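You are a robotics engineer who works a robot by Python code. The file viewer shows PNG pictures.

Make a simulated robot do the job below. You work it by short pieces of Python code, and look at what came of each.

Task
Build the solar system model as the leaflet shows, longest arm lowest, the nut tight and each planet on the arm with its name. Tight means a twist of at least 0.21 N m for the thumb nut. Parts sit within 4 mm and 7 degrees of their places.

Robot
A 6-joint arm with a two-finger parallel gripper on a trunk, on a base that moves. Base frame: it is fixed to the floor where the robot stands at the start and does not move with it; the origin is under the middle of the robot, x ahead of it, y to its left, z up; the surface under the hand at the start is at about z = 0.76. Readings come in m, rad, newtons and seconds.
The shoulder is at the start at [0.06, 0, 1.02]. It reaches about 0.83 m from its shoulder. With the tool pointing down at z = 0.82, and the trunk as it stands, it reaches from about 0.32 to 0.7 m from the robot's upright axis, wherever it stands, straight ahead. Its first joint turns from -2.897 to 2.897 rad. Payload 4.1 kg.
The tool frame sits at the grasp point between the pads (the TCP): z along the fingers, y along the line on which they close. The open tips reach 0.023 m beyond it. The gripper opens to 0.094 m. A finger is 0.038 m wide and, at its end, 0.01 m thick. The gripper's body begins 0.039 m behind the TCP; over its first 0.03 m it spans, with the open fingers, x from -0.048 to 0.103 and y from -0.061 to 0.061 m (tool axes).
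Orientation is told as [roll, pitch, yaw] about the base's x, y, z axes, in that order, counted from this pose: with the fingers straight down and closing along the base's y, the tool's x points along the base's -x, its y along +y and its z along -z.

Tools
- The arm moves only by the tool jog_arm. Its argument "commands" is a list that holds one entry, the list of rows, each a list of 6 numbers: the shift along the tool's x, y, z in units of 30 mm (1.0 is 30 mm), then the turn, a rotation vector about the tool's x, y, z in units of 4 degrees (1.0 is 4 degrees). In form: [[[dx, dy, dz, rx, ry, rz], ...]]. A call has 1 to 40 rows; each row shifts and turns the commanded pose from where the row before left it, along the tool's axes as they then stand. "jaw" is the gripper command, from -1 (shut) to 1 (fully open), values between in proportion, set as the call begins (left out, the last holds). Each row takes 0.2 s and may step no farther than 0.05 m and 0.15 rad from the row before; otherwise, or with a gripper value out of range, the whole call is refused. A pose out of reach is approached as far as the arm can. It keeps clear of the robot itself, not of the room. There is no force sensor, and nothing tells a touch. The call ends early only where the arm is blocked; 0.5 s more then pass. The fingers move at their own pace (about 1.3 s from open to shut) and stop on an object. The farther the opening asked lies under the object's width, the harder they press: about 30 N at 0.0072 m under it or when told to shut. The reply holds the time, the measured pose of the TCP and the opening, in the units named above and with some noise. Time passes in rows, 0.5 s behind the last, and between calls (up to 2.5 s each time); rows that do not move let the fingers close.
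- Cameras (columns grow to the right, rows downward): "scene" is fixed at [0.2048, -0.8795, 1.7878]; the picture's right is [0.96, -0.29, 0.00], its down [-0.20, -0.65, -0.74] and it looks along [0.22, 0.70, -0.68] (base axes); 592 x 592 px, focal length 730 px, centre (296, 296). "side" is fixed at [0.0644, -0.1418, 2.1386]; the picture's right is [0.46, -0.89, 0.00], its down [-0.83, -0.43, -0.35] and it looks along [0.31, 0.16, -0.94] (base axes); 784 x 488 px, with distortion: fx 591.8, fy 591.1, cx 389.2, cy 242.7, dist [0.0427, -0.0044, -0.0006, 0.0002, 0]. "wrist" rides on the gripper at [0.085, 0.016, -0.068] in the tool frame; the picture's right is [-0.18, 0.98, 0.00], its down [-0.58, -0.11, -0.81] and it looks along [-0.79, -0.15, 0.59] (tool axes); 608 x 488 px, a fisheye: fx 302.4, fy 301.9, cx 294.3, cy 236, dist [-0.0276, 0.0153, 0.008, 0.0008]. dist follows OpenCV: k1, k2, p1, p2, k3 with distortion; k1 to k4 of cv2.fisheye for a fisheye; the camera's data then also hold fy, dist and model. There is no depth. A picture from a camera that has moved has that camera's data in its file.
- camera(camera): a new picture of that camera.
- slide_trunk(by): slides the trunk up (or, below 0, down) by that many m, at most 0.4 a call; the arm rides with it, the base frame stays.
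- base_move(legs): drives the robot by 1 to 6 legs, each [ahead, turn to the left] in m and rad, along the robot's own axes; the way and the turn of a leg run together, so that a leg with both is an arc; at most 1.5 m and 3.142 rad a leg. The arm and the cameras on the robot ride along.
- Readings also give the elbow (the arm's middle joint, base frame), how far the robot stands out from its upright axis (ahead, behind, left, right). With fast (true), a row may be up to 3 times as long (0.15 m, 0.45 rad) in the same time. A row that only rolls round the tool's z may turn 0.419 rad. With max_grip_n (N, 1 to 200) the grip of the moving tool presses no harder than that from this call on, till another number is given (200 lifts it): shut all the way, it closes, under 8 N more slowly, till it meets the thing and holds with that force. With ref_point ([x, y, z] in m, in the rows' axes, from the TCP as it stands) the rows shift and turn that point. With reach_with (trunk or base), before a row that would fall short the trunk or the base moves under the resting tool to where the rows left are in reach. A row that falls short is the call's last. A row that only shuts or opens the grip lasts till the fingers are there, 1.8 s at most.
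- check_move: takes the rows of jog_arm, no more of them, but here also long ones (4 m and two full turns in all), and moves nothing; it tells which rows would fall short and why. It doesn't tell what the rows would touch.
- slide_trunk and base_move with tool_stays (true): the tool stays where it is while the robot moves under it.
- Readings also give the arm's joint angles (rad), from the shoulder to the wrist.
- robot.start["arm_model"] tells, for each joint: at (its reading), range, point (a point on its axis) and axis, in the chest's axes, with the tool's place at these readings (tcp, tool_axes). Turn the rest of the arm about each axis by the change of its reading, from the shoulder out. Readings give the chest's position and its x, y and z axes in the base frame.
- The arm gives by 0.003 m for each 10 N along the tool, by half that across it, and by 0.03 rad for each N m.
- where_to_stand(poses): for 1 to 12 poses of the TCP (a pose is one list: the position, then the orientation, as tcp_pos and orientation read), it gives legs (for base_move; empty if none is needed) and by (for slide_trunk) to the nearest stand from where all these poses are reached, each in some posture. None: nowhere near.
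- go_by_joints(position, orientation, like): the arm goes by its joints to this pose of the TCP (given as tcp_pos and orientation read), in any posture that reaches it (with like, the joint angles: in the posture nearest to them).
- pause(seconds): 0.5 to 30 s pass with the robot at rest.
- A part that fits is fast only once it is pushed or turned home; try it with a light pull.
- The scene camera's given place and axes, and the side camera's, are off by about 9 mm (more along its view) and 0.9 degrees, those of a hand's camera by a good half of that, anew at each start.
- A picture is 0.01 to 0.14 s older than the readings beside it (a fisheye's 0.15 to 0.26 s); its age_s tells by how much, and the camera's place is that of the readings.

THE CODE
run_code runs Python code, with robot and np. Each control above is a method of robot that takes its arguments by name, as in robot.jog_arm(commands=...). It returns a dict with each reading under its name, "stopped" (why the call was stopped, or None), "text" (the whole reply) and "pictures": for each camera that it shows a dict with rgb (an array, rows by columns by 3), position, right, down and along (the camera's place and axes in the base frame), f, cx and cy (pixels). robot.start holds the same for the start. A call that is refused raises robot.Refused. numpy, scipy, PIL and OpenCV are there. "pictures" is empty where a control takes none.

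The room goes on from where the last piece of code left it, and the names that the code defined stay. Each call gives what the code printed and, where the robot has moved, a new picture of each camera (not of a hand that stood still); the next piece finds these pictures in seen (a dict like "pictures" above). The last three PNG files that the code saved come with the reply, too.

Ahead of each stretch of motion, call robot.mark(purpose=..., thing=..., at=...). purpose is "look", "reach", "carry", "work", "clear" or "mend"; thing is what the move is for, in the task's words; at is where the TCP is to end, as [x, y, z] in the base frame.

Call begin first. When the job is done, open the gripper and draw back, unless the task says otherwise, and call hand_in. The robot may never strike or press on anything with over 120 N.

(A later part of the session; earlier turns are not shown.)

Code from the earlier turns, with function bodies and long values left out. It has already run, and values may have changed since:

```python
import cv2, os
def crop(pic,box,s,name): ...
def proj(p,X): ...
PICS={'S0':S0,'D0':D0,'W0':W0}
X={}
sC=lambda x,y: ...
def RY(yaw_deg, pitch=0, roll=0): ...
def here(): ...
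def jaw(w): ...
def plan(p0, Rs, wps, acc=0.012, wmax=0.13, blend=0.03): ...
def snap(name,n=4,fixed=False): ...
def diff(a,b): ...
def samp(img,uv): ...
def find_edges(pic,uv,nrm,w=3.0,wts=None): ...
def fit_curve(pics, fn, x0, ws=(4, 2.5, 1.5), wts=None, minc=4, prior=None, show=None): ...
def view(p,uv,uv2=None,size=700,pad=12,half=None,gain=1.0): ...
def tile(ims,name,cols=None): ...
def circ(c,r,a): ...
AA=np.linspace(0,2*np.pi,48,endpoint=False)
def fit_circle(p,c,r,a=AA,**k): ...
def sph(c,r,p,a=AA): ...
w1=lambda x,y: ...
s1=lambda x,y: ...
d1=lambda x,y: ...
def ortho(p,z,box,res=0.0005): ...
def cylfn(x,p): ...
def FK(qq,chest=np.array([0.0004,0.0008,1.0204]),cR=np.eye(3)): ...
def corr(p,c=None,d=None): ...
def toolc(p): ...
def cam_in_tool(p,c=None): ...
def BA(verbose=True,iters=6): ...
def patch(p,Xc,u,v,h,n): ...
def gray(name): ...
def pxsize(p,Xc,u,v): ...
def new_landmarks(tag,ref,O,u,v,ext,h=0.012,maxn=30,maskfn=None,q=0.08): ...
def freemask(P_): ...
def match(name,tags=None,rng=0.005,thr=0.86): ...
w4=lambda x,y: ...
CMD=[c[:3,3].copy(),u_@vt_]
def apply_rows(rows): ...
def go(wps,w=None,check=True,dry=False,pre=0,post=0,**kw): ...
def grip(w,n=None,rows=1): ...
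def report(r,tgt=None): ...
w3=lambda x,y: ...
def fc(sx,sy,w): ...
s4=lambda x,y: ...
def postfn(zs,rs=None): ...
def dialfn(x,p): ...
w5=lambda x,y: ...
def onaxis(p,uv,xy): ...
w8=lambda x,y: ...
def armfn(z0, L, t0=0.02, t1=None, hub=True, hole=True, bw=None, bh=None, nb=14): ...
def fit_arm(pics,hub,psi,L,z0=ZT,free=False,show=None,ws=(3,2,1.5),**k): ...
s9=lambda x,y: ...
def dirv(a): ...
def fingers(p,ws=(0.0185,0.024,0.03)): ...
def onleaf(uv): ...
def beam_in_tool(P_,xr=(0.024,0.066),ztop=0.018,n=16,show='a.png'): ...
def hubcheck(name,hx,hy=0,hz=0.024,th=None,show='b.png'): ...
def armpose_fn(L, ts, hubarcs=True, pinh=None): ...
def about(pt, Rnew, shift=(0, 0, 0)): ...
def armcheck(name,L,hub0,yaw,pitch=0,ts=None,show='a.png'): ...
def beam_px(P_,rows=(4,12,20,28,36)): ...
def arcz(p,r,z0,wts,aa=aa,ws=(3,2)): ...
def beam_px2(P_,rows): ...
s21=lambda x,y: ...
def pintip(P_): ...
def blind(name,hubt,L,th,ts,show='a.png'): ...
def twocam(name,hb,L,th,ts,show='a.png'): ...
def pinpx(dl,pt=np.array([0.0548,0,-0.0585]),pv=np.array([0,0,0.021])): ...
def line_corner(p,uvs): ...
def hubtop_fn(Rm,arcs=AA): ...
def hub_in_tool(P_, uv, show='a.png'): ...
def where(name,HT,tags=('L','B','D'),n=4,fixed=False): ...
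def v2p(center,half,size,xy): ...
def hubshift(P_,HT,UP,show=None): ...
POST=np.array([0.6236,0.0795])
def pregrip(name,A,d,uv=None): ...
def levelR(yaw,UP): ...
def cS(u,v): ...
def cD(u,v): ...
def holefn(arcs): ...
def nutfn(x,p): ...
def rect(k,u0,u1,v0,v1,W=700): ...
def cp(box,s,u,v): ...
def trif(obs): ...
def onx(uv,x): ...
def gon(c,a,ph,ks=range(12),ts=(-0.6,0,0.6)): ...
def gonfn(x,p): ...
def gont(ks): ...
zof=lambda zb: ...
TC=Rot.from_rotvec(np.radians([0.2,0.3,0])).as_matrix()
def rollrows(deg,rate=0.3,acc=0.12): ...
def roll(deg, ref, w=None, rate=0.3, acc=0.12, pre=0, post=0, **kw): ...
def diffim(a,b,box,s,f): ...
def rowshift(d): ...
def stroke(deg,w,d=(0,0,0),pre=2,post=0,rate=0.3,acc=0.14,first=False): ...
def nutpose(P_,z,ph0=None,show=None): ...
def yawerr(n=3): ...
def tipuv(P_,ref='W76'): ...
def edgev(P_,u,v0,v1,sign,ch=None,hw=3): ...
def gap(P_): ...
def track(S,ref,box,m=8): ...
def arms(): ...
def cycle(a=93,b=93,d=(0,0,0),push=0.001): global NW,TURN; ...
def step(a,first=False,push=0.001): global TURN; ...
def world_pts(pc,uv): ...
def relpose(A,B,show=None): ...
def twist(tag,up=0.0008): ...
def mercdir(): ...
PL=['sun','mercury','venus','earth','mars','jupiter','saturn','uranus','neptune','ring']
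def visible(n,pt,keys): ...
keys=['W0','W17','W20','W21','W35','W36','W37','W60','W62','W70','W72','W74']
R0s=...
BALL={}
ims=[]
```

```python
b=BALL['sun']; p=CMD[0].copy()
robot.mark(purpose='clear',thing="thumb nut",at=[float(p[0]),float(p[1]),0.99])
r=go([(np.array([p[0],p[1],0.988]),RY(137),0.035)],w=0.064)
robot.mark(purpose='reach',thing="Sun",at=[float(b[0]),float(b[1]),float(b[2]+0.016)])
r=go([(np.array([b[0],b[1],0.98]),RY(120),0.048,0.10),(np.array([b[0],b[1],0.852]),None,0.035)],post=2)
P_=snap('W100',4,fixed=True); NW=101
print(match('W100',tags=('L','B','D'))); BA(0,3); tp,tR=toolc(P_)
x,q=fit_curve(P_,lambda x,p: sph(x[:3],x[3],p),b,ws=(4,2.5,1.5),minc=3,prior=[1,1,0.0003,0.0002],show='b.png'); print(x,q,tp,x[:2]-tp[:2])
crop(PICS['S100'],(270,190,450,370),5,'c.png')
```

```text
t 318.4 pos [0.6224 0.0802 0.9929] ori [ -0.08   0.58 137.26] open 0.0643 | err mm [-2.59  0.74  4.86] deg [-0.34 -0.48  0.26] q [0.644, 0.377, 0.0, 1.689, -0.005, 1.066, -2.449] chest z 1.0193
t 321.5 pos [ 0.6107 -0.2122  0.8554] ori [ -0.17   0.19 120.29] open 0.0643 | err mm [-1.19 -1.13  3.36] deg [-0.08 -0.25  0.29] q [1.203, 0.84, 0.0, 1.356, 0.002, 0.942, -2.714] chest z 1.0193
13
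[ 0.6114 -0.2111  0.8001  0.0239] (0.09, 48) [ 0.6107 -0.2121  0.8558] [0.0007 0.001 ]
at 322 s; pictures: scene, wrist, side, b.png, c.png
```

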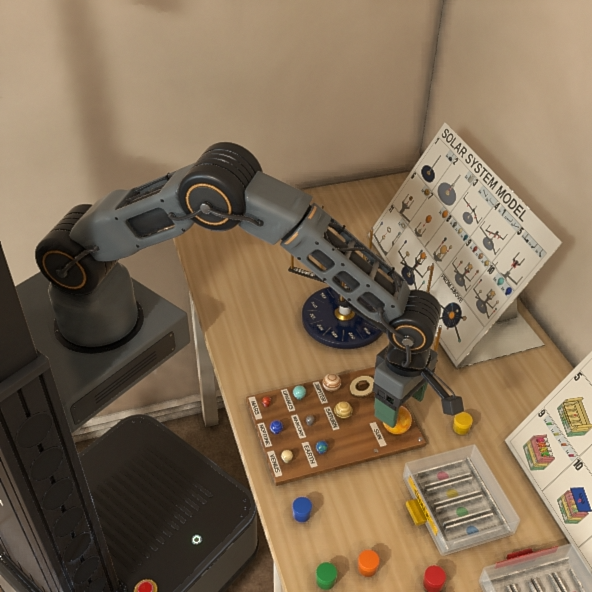

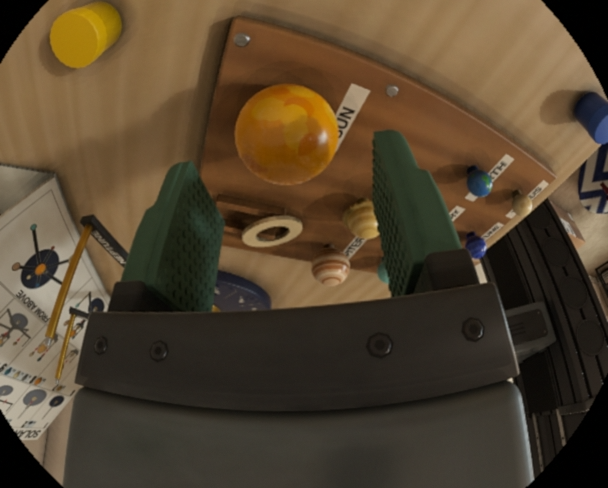

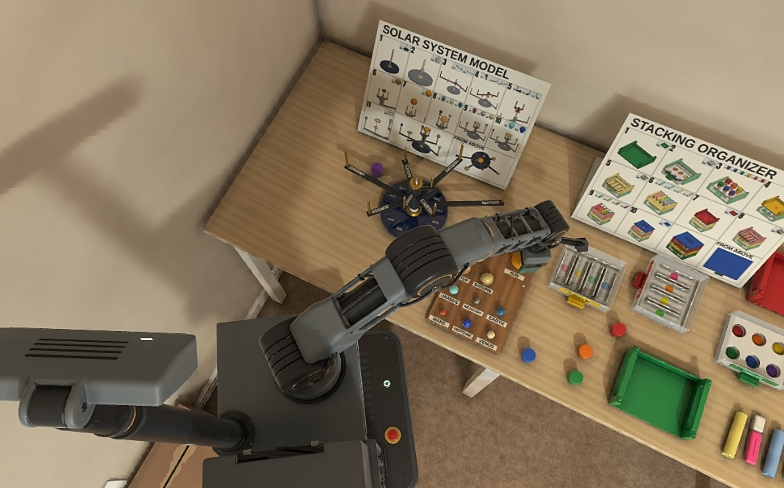

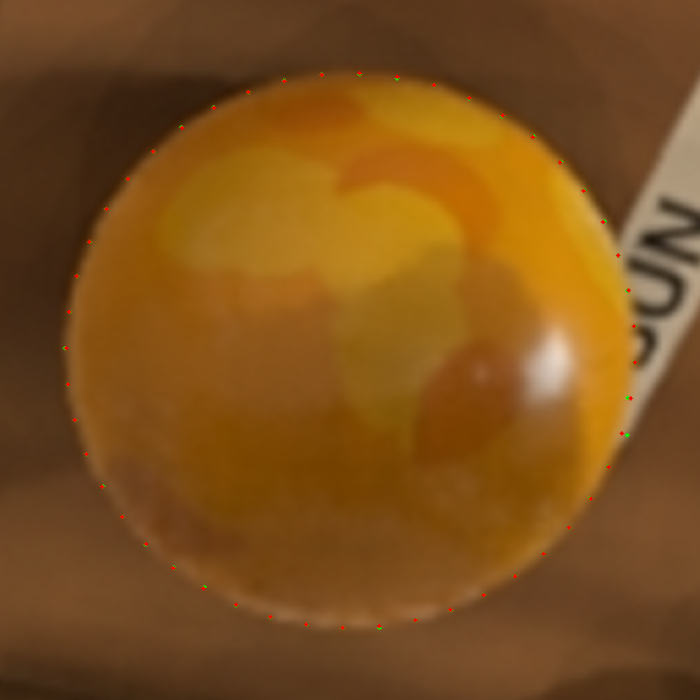

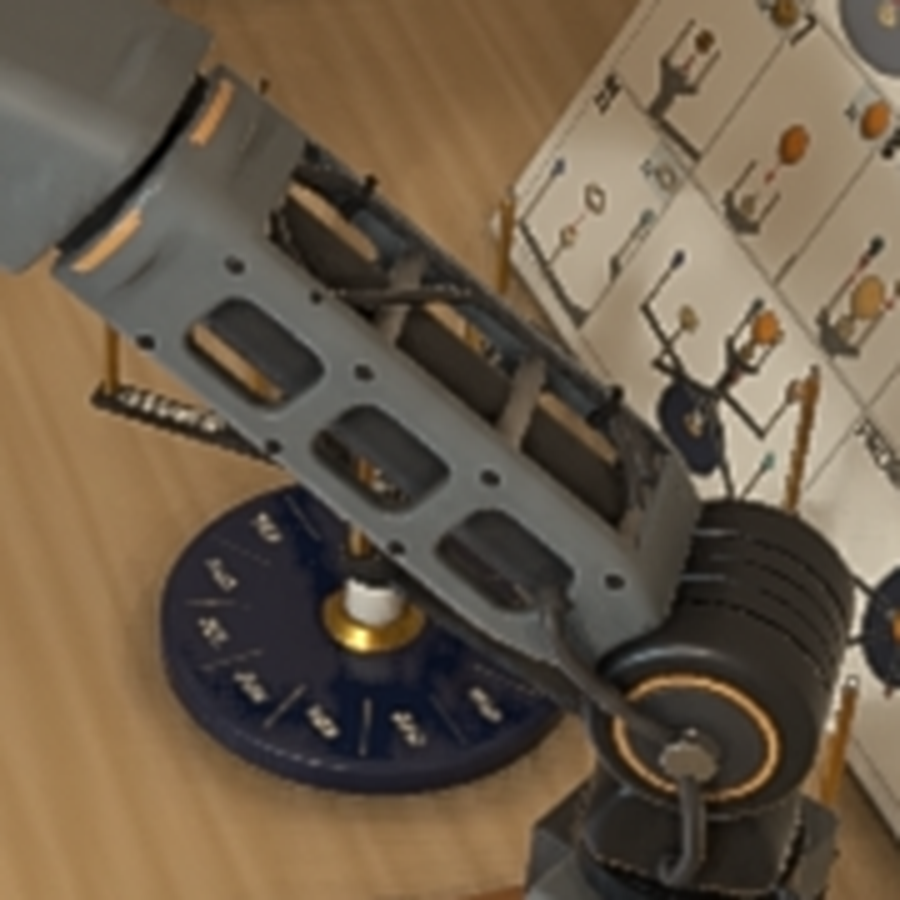

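```python
def ballfit(P_,c0,r,zs=0.0004,arcs=AA,show=None,ws=(4,2.5,1.5),minc=2.5):
    ct=cam_in_tool(P_)
    x,q=fit_curve(ct,lambda x,p: sph(x[:3],r,p,arcs),c0,ws=ws,minc=minc,prior=[1,1,zs],show=show); return x,q
def descend_grip(n,dxy,zc,dzc,xoff=0.0,arcs=AA,tol=0.0005):
    global NW
    b=BALL[n]; p=CMD[0].copy(); p[:2]+=dxy
    r=go([(np.array([p[0],p[1],zc-dzc]),None,0.012)],post=2)
    k='W%d'%NW; NW+=1; P_=snap(k,4); m=match(k,tags=('L','B','D')); BA(0,3); tp,tR=toolc(P_)
    c0=tR.T@(b[:3]-tp); x,q=ballfit(P_,c0,b[3],arcs=arcs,show='b.png'); print(k,m,'expected',np.round(c0*1000,2),'seen',np.round(x*1000,2),q)
    assert abs(x[1])<0.003
    rows=[[0.,float(x[1]/0.03) if abs(x[1])>tol else 0.,0.,0.,0.,0.],[0.]*6]
    return rows,P_,x
rows,Pa,xa=descend_grip('sun',x[:2]-tp[:2],0.815,0.003)
r=robot.jog_arm(commands=[rows+[[0.]*6]],jaw=-1); apply_rows(rows); report(r,CMD)
Pb=snap('W%d'%NW,4); NW+=1
x,q=ballfit(Pb,[xa[0],0,xa[2]],0.0239,show='b.png'); print(np.round(x*1000,2),q)
BT=x.copy(); UP=toolc(Pa)[1].T@np.array([0,0,1.])
tile([view(P,np.array([[288,200.]]),size=700,half=90,gain=1.2) for P in (Pa,Pb)],'a.png',cols=2)
```

```text
t 323.0 pos [ 0.6131 -0.2117  0.8141] ori [ -0.1    0.13 120.33] open 0.0643 | err mm [ 0.43 -1.67  2.13] deg [-0.06 -0.15  0.33] q [1.201, 0.92, 0.0, 1.347, 0.002, 0.873, -2.712] chest z 1.0193
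W101 4 expected [-0.99  0.48 14.47] seen [-1.2   0.37 14.8 ] (0.22, 46)
t 324.4 pos [ 0.6131 -0.2119  0.8141] ori [ -0.11   0.12 120.34] open 0.0459 | err mm [ 0.42 -1.85  2.06] deg [-0.05 -0.15  0.34] q [1.201, 0.922, 0.0, 1.346, 0.002, 0.873, -2.714] chest z 1.0193
[-0.83  0.12 14.3 ] (0.26, 42)
at 324 s; pictures: scene, wrist, side, b.png, a.png
```

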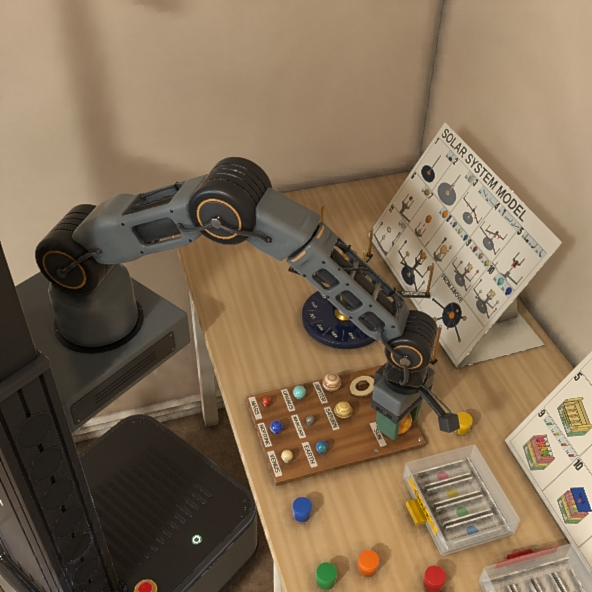

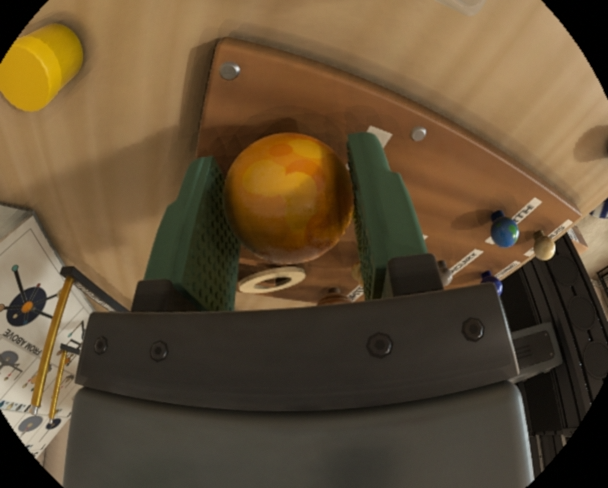

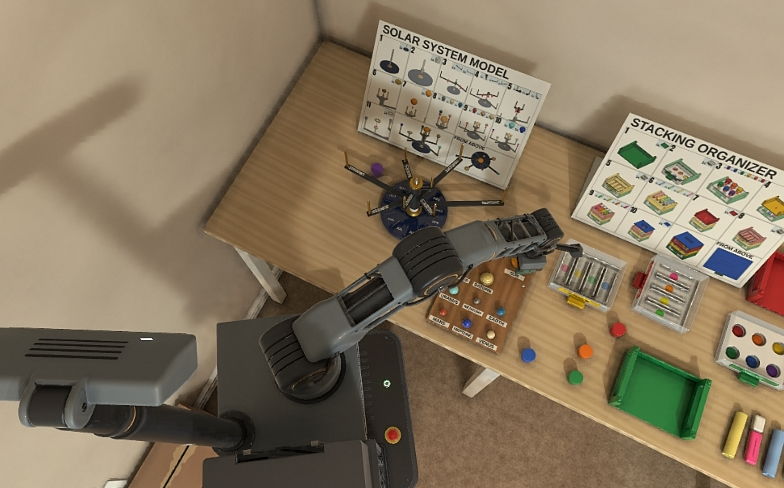

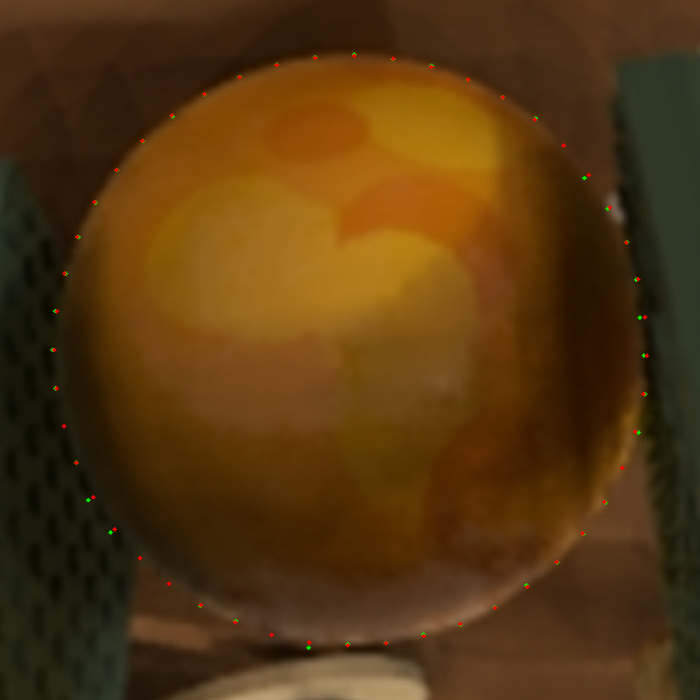

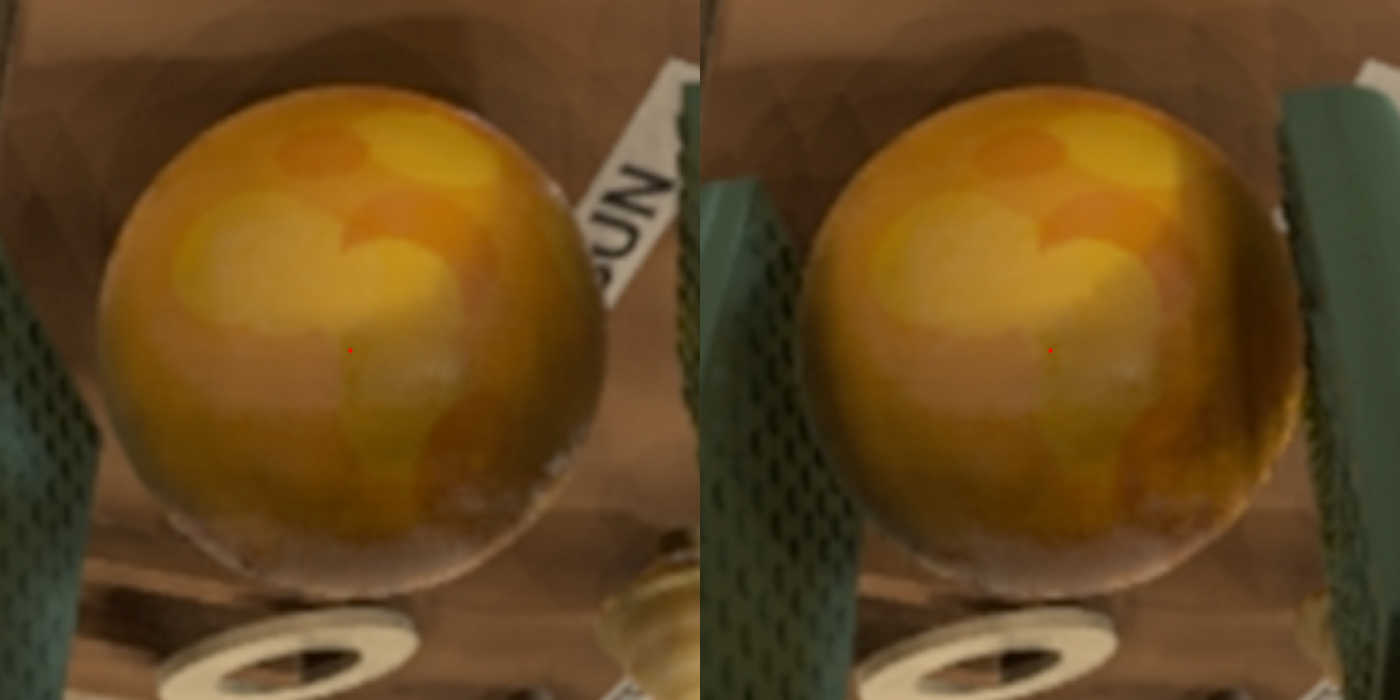

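```python
BT=np.array([-0.001,0.0001,0.0145])
Rp=TC@levelR(120,UP); o=Rp@BT; g=POST-o[:2]; zof=lambda zc: zc-o[2]
robot.mark(purpose='carry',thing="Sun",at=[float(g[0]),float(g[1]),float(zof(0.972))])
p=CMD[0].copy()
wps=[(np.array([p[0],p[1],p[2]+0.015]),None,0.01,0.001),(np.array([p[0],p[1],1.02]),None,0.045,0.12),(np.array([g[0],g[1],zof(1.003)]),Rp,0.04,0.012),(np.array([g[0],g[1],zof(0.988)-0.002]),Rp,0.01)]
r=go(wps,post=2)
P_,h=where('W%d'%NW,BT,fixed=True); S=PICS['S%d'%NW]; NW+=1
x,q=ballfit(P_,BT,0.0239); print(np.round(x*1000,2),q)
crop(P_,(180,40,400,300),4,'a.png'); crop(S,(320,205,380,285),12,'b.png')
```

```text
t 328.3 pos [0.6234 0.0785 1.0032] ori [ -0.11   0.06 120.25] open 0.0459 | err mm [-0.79 -0.15  2.75] deg [-0.17 -0.32  0.25] q [0.648, 0.367, 0.0, 1.67, 0.0, 1.103, -2.159] chest z 1.0193
16 tool [0.6229 0.0781 1.0034] [ -0.04   0.11 120.32] pt [0.6223 0.0789 0.9889] off post mm [-1.28 -0.62]
[-2.29 -0.4  16.44] (0.4, 42)
at 328 s; pictures: scene, wrist, side, a.png, b.png
```

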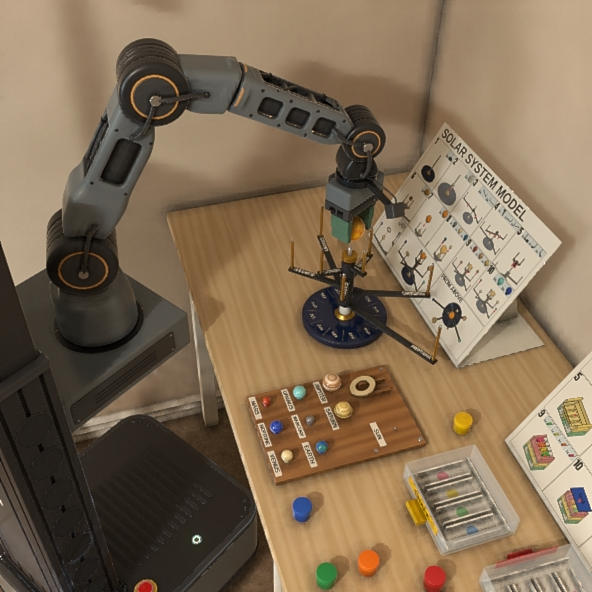

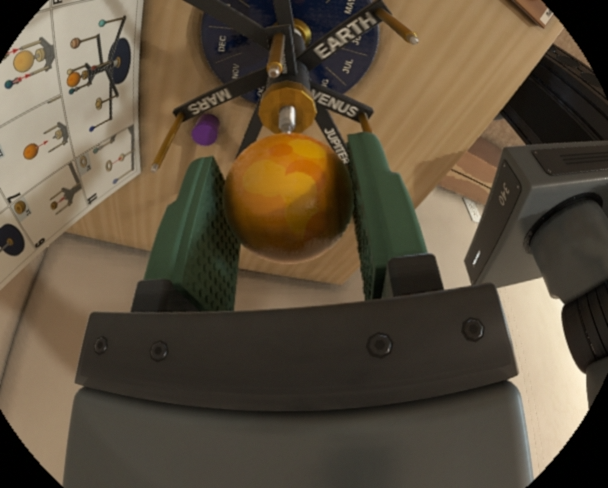

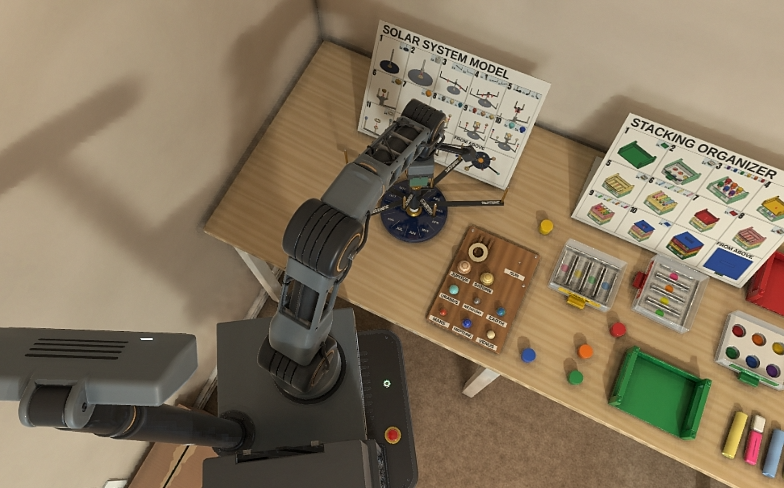

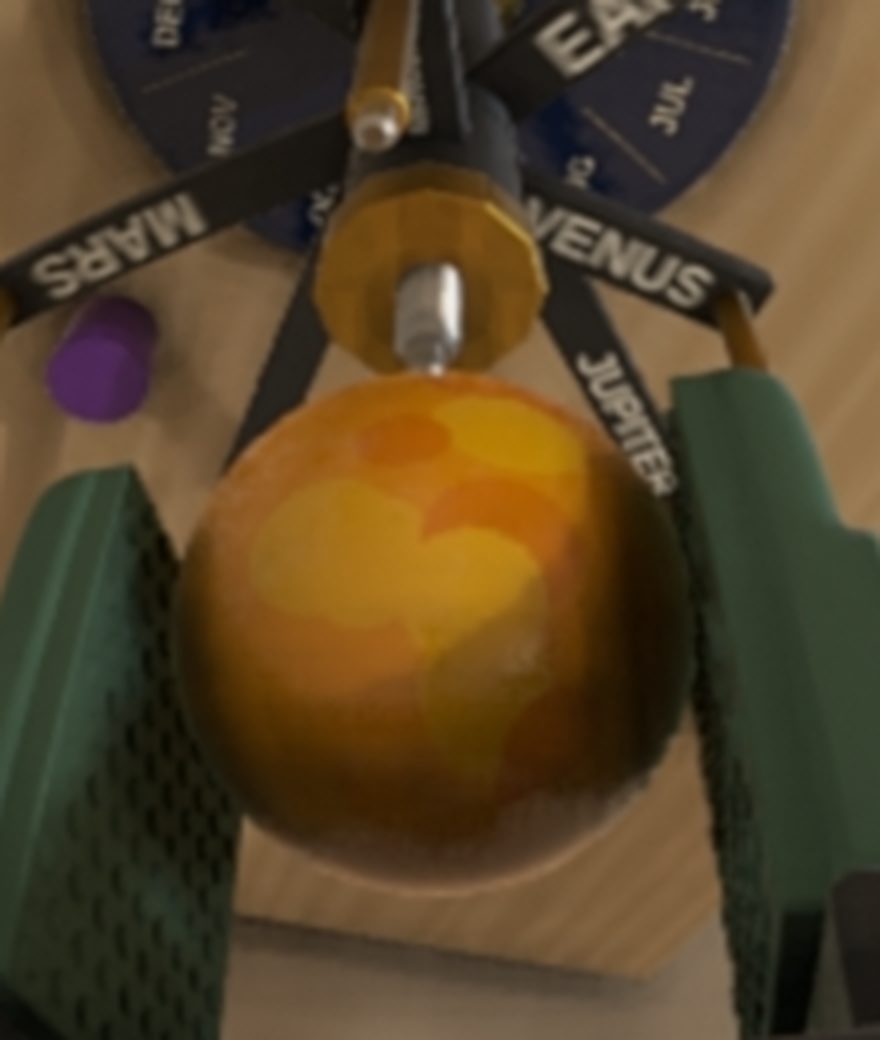

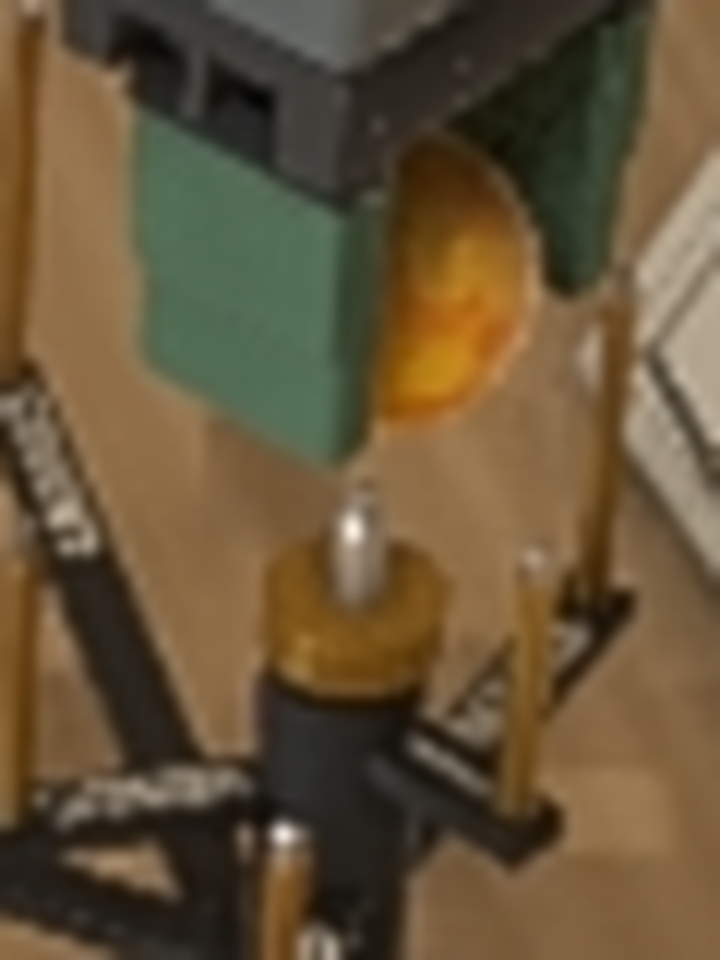

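```python
def tmatch(A,B,box,m=6):
    def hp(p):
        g=np.log(p['rgb'].astype(np.float32)+10); g=np.dstack([g[...,0]-g[...,1],g[...,1]-g[...,2]*0.3]); return cv2.GaussianBlur(g,(0,0),0.7)-cv2.GaussianBlur(g,(0,0),4)
    a=cv2.resize(hp(A)[box[1]:box[3],box[0]:box[2]],None,fx=8,fy=8,interpolation=cv2.INTER_CUBIC); b=cv2.resize(hp(B)[box[1]-m:box[3]+m,box[0]-m:box[2]+m],None,fx=8,fy=8,interpolation=cv2.INTER_CUBIC)
    C_=cv2.matchTemplate(b,a,cv2.TM_CCOEFF_NORMED); i,j=np.unravel_index(C_.argmax(),C_.shape); return (float(j/8-m),float(i/8-m),round(float(C_.max()),2))
print('texture shift',tmatch(Pb,P_,(250,145,320,200)))
fn=lambda x,p:(lambda r_:(r_[0],(r_[1],r_[2])))(gon(x[:3],0.0144,x[3]*10))
for ph in (0,10,20):
    x,q=fit_curve(P_,fn,[POST[0],POST[1],0.927,np.radians(ph)/10],ws=(3,2,1.2),minc=2,prior=[1,1,0.0003,1],show='a.png'); print(np.round((x[:2]-POST)*1000,2),x[2],np.degrees(x[3]*10)%30,q)
pc=corr(P_); pts=np.array([[*POST,z] for z in (0.927,0.938,0.943,0.9475)])
tile([view(pc,proj(pc,pts),size=700,half=30,gain=1.2),view(corr(S),proj(corr(S),np.vstack([pts,h])),size=700,half=22,gain=1.2)],'b.png',cols=2)
```

```text
texture shift (-0.25, -0.25, 0.71)
[ 0.19 -1.26] 0.928562579214949 4.725906916493605 (0.21, 30)
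[ 0.21 -1.48] 0.9289206737789404 5.083773697318201 (0.27, 32)
[ 0.13 -0.66] 0.9273045883832669 23.19346585406419 (0.37, 33)
at 328 s; pictures: a.png, b.png
```

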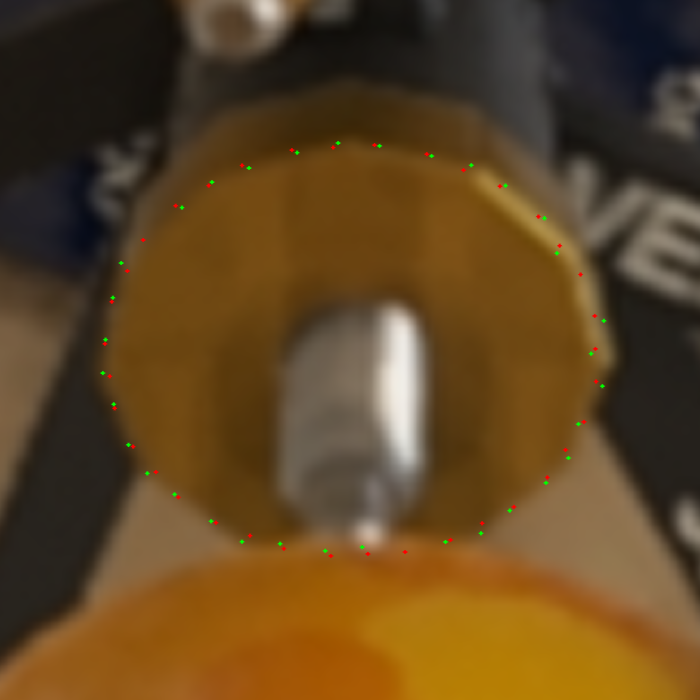

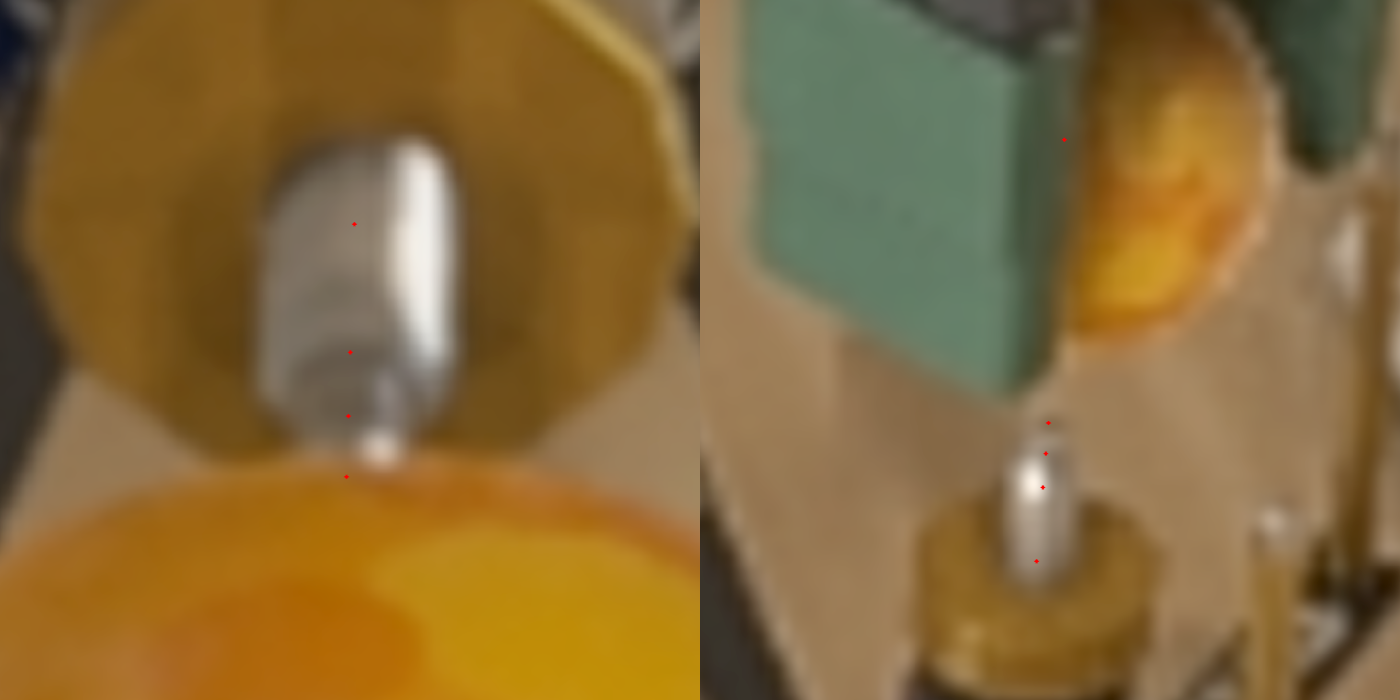

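```python
PT=POST+np.array([-0.0001,-0.0003])
g=g-(h[:2]-PT)*0.9; dz=h[2]-0.988+0.002
r=go([(np.array([g[0],g[1],zof(0.979)-dz]),Rp,0.004)],post=2)
P_,h=where('W%d'%NW,BT); NW+=1
print('off',np.round((h[:2]-PT)*1000,2))
crop(P_,(200,70,380,290),4,'a.png')
```

```text
t 329.4 pos [0.6227 0.0785 0.992 ] ori [ -0.07   0.15 120.25] open 0.0459 | err mm [-2.64 -0.46  1.39] deg [-0.27 -0.33  0.25] q [0.646, 0.379, 0.0, 1.684, 0.0, 1.075, -2.157] chest z 1.0193
14 tool [0.6228 0.0788 0.9921] [ -0.11   0.16 120.31] pt [0.6223 0.0795 0.9776] off post mm [-1.32  0.05]
off [-1.22  0.35]
at 329 s; pictures: scene, wrist, side, a.png
```

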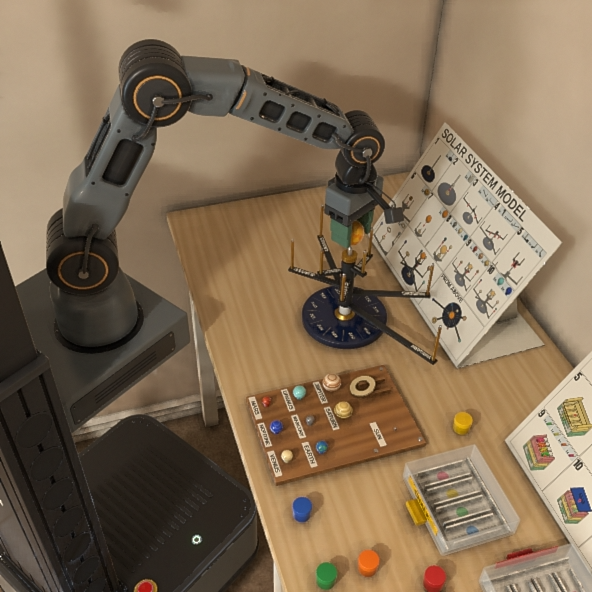

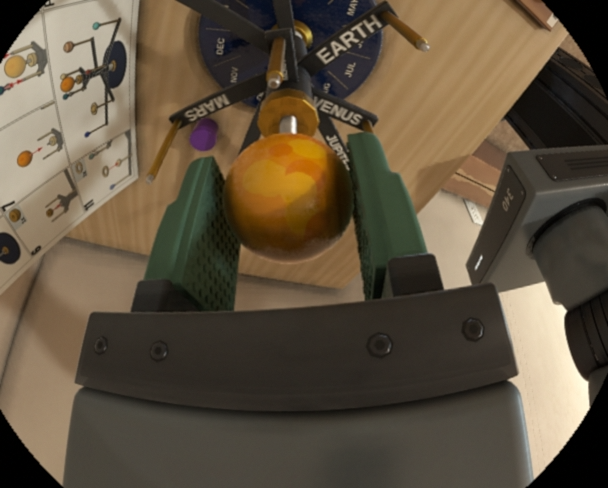

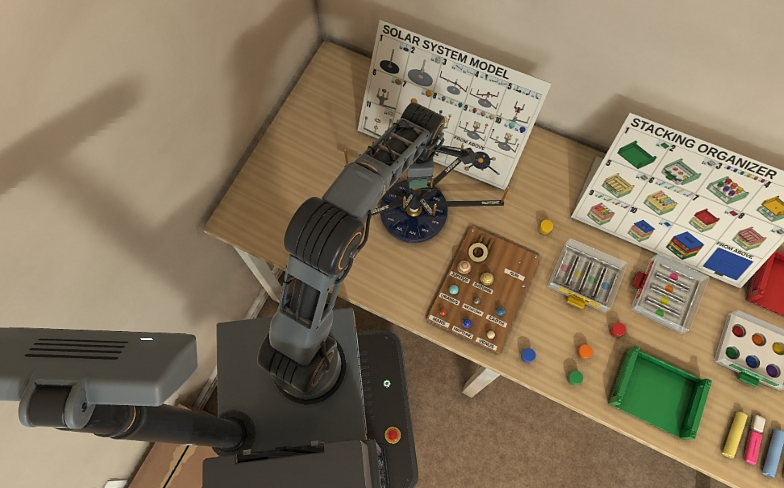

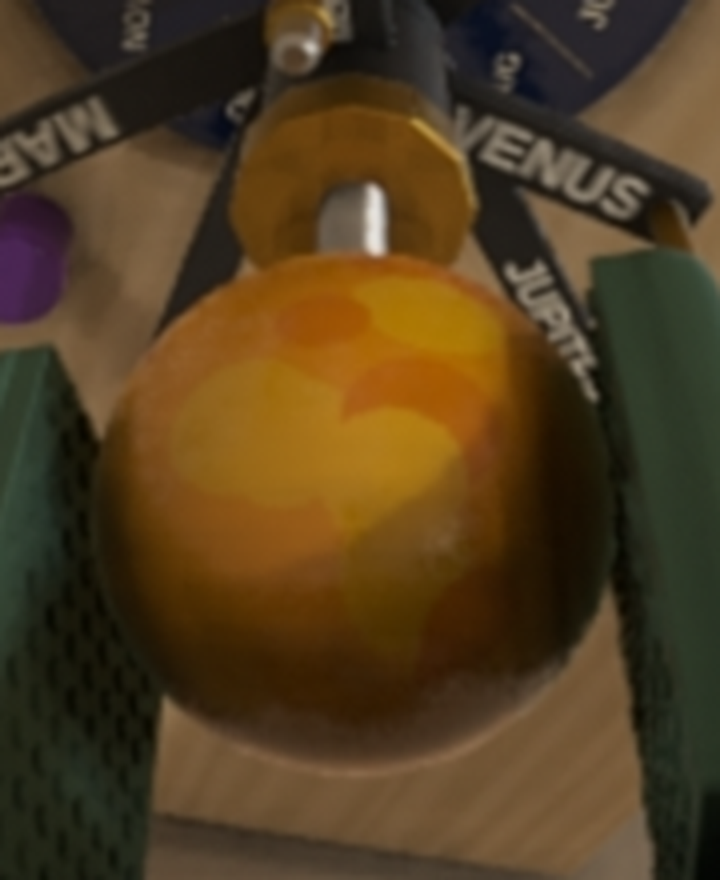

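```python
g=g-(h[:2]-PT)*0.9
r=go([(np.array([g[0],g[1],CMD[0][2]]),Rp,0.004)],post=1)
P_,h=where('W%d'%NW,BT); NW+=1
print('off',np.round((h[:2]-PT)*1000,2))
```

```text
t 330.0 pos [0.6249 0.0786 0.9927] ori [ -0.08   0.13 120.27] open 0.0459 | err mm [-1.47 -0.02  2.12] deg [-0.25 -0.33  0.27] q [0.648, 0.384, 0.0, 1.679, 0.0, 1.077, -2.159] chest z 1.0193
15 tool [0.6242 0.0778 0.9927] [  0.02   0.16 120.32] pt [0.6236 0.0786 0.9782] off post mm [ 0.02 -0.91]
off [ 0.12 -0.61]
at 330 s; pictures: scene, wrist, side
```

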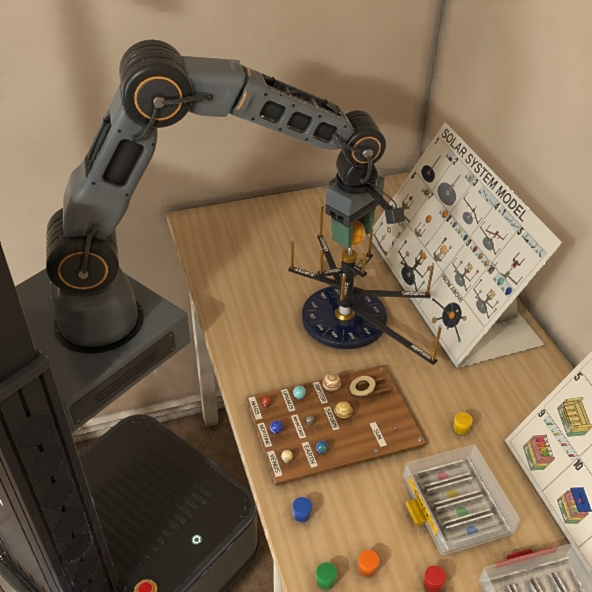

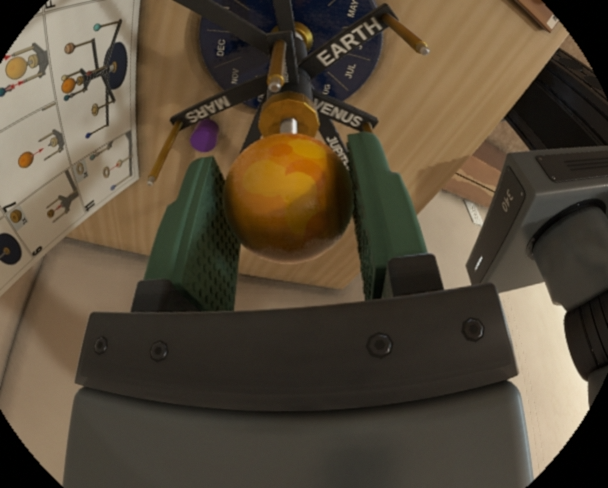

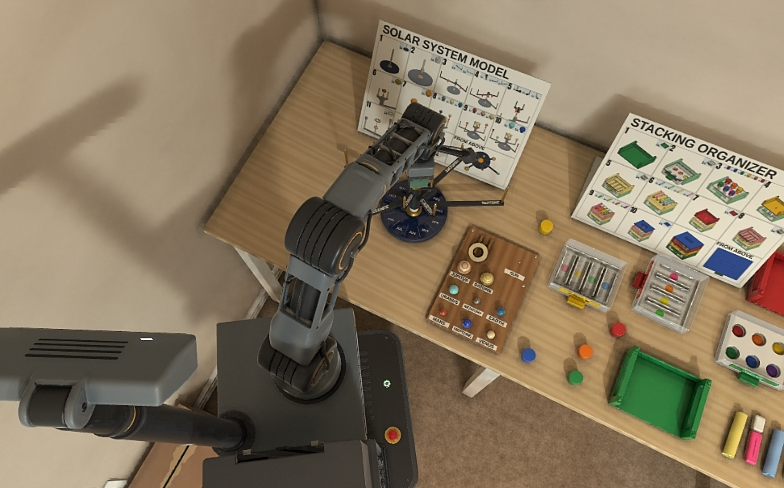

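```python
g=g+np.array([-0.0002,0.0004])
z0=CMD[0][2]; h0=h.copy()
r=go([(np.array([g[0],g[1],z0-0.0085]),Rp,0.0025)],post=2)
P_,h=where('W%d'%NW,BT,fixed=True); NW+=1
print('off',np.round((h[:2]-PT)*1000,2),'down',round((h0[2]-h[2])*1000,2),tmatch(Pb,P_,(250,145,320,200)))
crop(P_,(200,70,380,290),4,'a.png')
```

```text
t 331.3 pos [0.6239 0.0794 0.9851] ori [  0.06   0.19 120.33] open 0.0459 | err mm [-2.26  0.41  3.  ] deg [-0.37 -0.23  0.33] q [0.646, 0.391, 0.0, 1.688, -0.002, 1.061, -2.155] chest z 1.0194
14 tool [0.6239 0.0785 0.9854] [  0.03   0.26 120.28] pt [0.6234 0.0793 0.9709] off post mm [-0.24 -0.23]
off [-0.14  0.07] down 7.28 (-0.125, -0.125, 0.73)
at 331 s; pictures: scene, wrist, side, a.png
```

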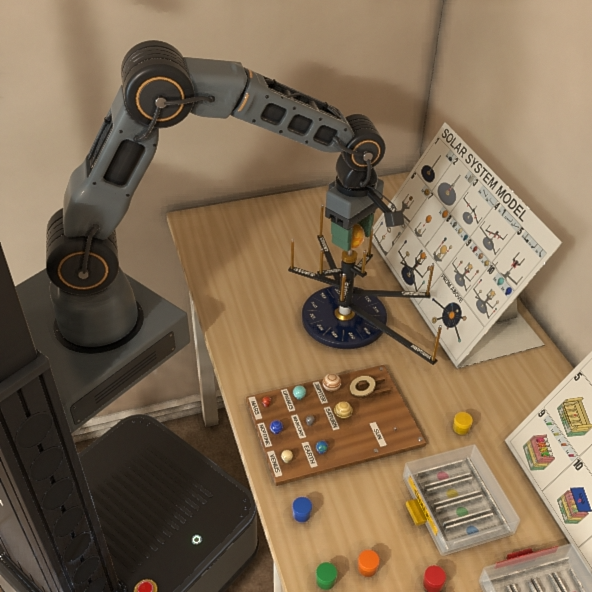

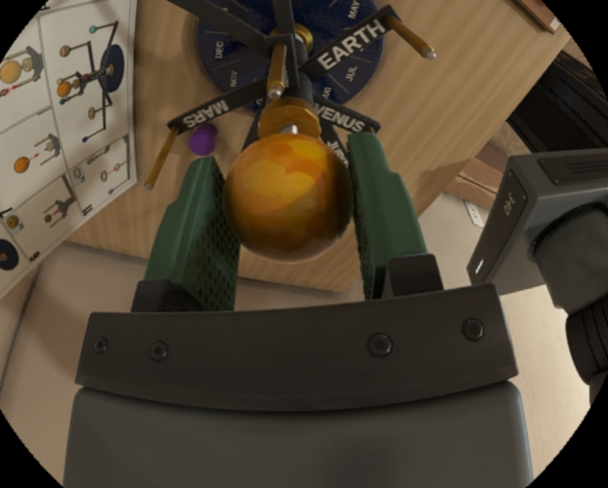

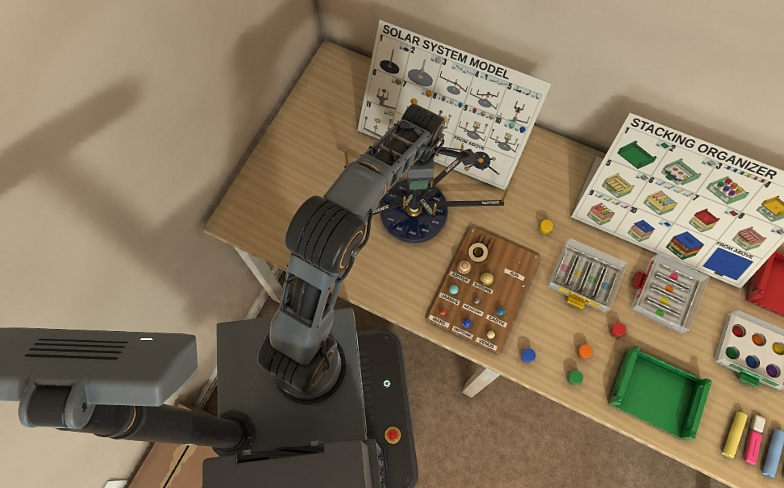

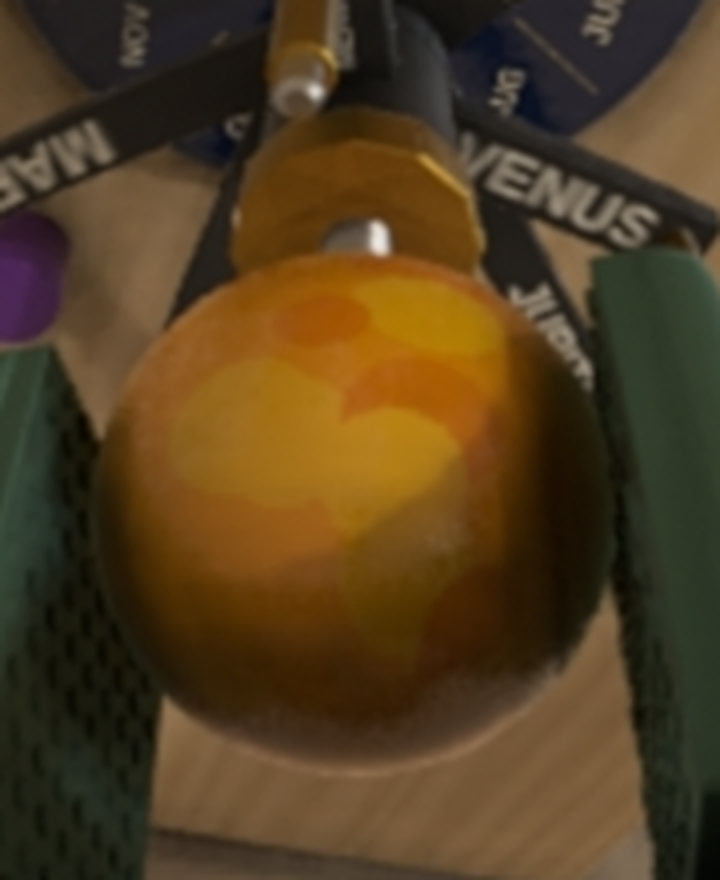

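```python
robot.mark(purpose='work',thing="Sun",at=[float(g[0]),float(g[1]),0.984])
z0=CMD[0][2]; h0=h.copy(); Pc=P_
r=go([(np.array([g[0],g[1],z0-0.004]),Rp,0.0025)],post=2)
P_,h=where('W%d'%NW,BT,fixed=True); NW+=1
print('off',np.round((h[:2]-PT)*1000,2),'down',round((h0[2]-h[2])*1000,2),tmatch(Pc,P_,(250,145,320,200)),track(P_,Pc,(262,96,320,130)))
crop(P_,(200,70,380,290),4,'a.png')
```

```text
t 332.2 pos [0.6239 0.0795 0.9851] ori [  0.05   0.25 120.31] open 0.0459 | err mm [-2.29  0.46  7.01] deg [-0.41 -0.28  0.31] q [0.646, 0.394, 0.0, 1.686, -0.003, 1.061, -2.154] chest z 1.0198
14 tool [0.6239 0.0786 0.9854] [  0.03   0.32 120.26] pt [0.6233 0.0793 0.9709] off post mm [-0.27 -0.18]
off [-0.17  0.12] down 0.04 (0.0, 0.0, 0.97) (0.0, 0.0, 1.0)
at 332 s; pictures: scene, wrist, side, a.png
```

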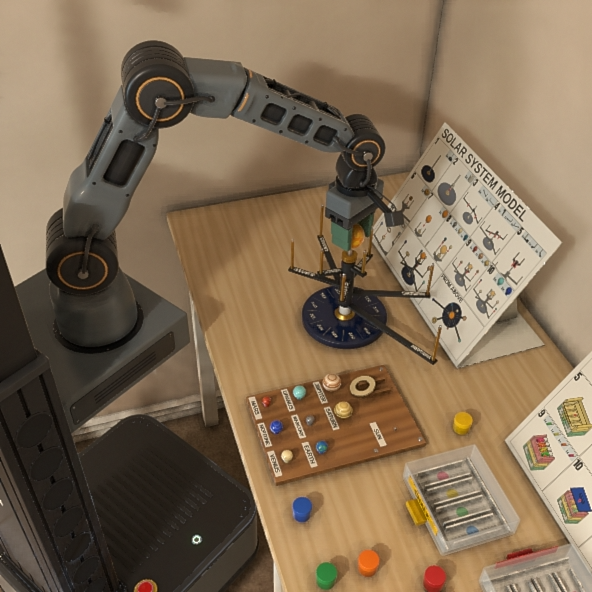

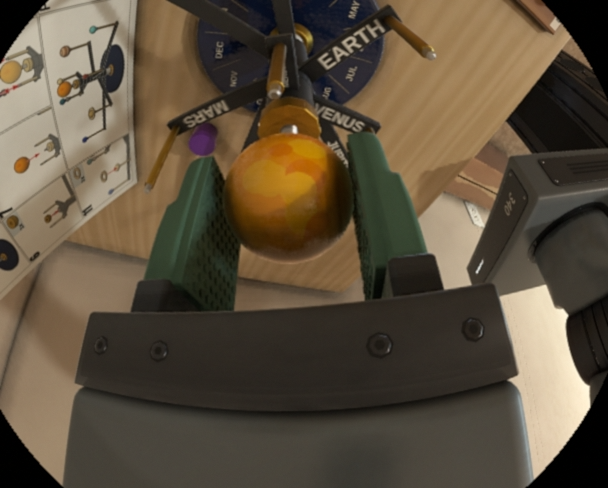

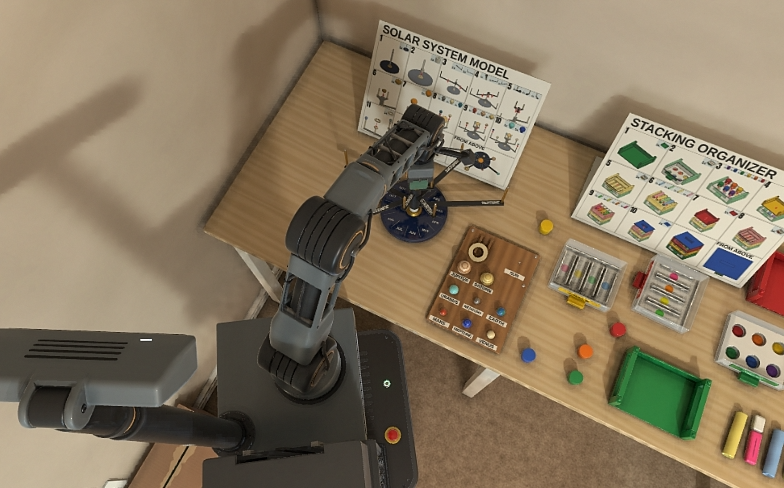

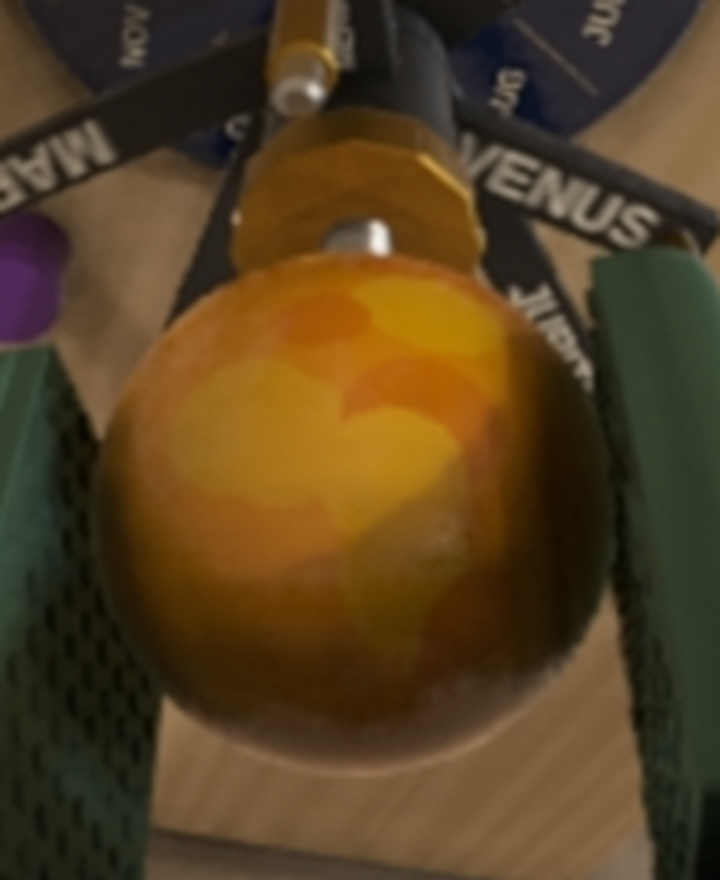

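```python
z0=CMD[0][2]; h0=h.copy(); Pc=P_
r=go([(np.array([g[0],g[1],z0+0.0075]),Rp,0.004)],post=2)
P_,h=where('W%d'%NW,BT); NW+=1
print('off',np.round((h[:2]-PT)*1000,2),'up',round((h[2]-h0[2])*1000,2),tmatch(Pc,P_,(250,145,320,200)),track(P_,Pc,(262,96,320,130)))
relpose(Pc,P_)
crop(P_,(200,70,380,290),4,'a.png')
```

```text
t 333.3 pos [0.6239 0.0795 0.9851] ori [  0.12   0.23 120.31] open 0.0459 | err mm [-2.27  0.44 -0.48] deg [-0.43 -0.21  0.31] q [0.646, 0.391, 0.0, 1.689, -0.003, 1.063, -2.154] chest z 1.0203
14 tool [0.6239 0.0786 0.9854] [  0.11   0.31 120.25] pt [0.6234 0.0794 0.9709] off post mm [-0.24 -0.12]
off [-0.14  0.18] up 0.0 (0.0, 0.0, 0.97) (0.0, 0.0, 1.0)
  rel mm [ 0.1   0.03 -0.09] deg [-0.02   0.069 -0.006] sd [0.005 0.006 0.003] n 244 107 102 med 0.034
at 333 s; pictures: scene, wrist, side, a.png
```

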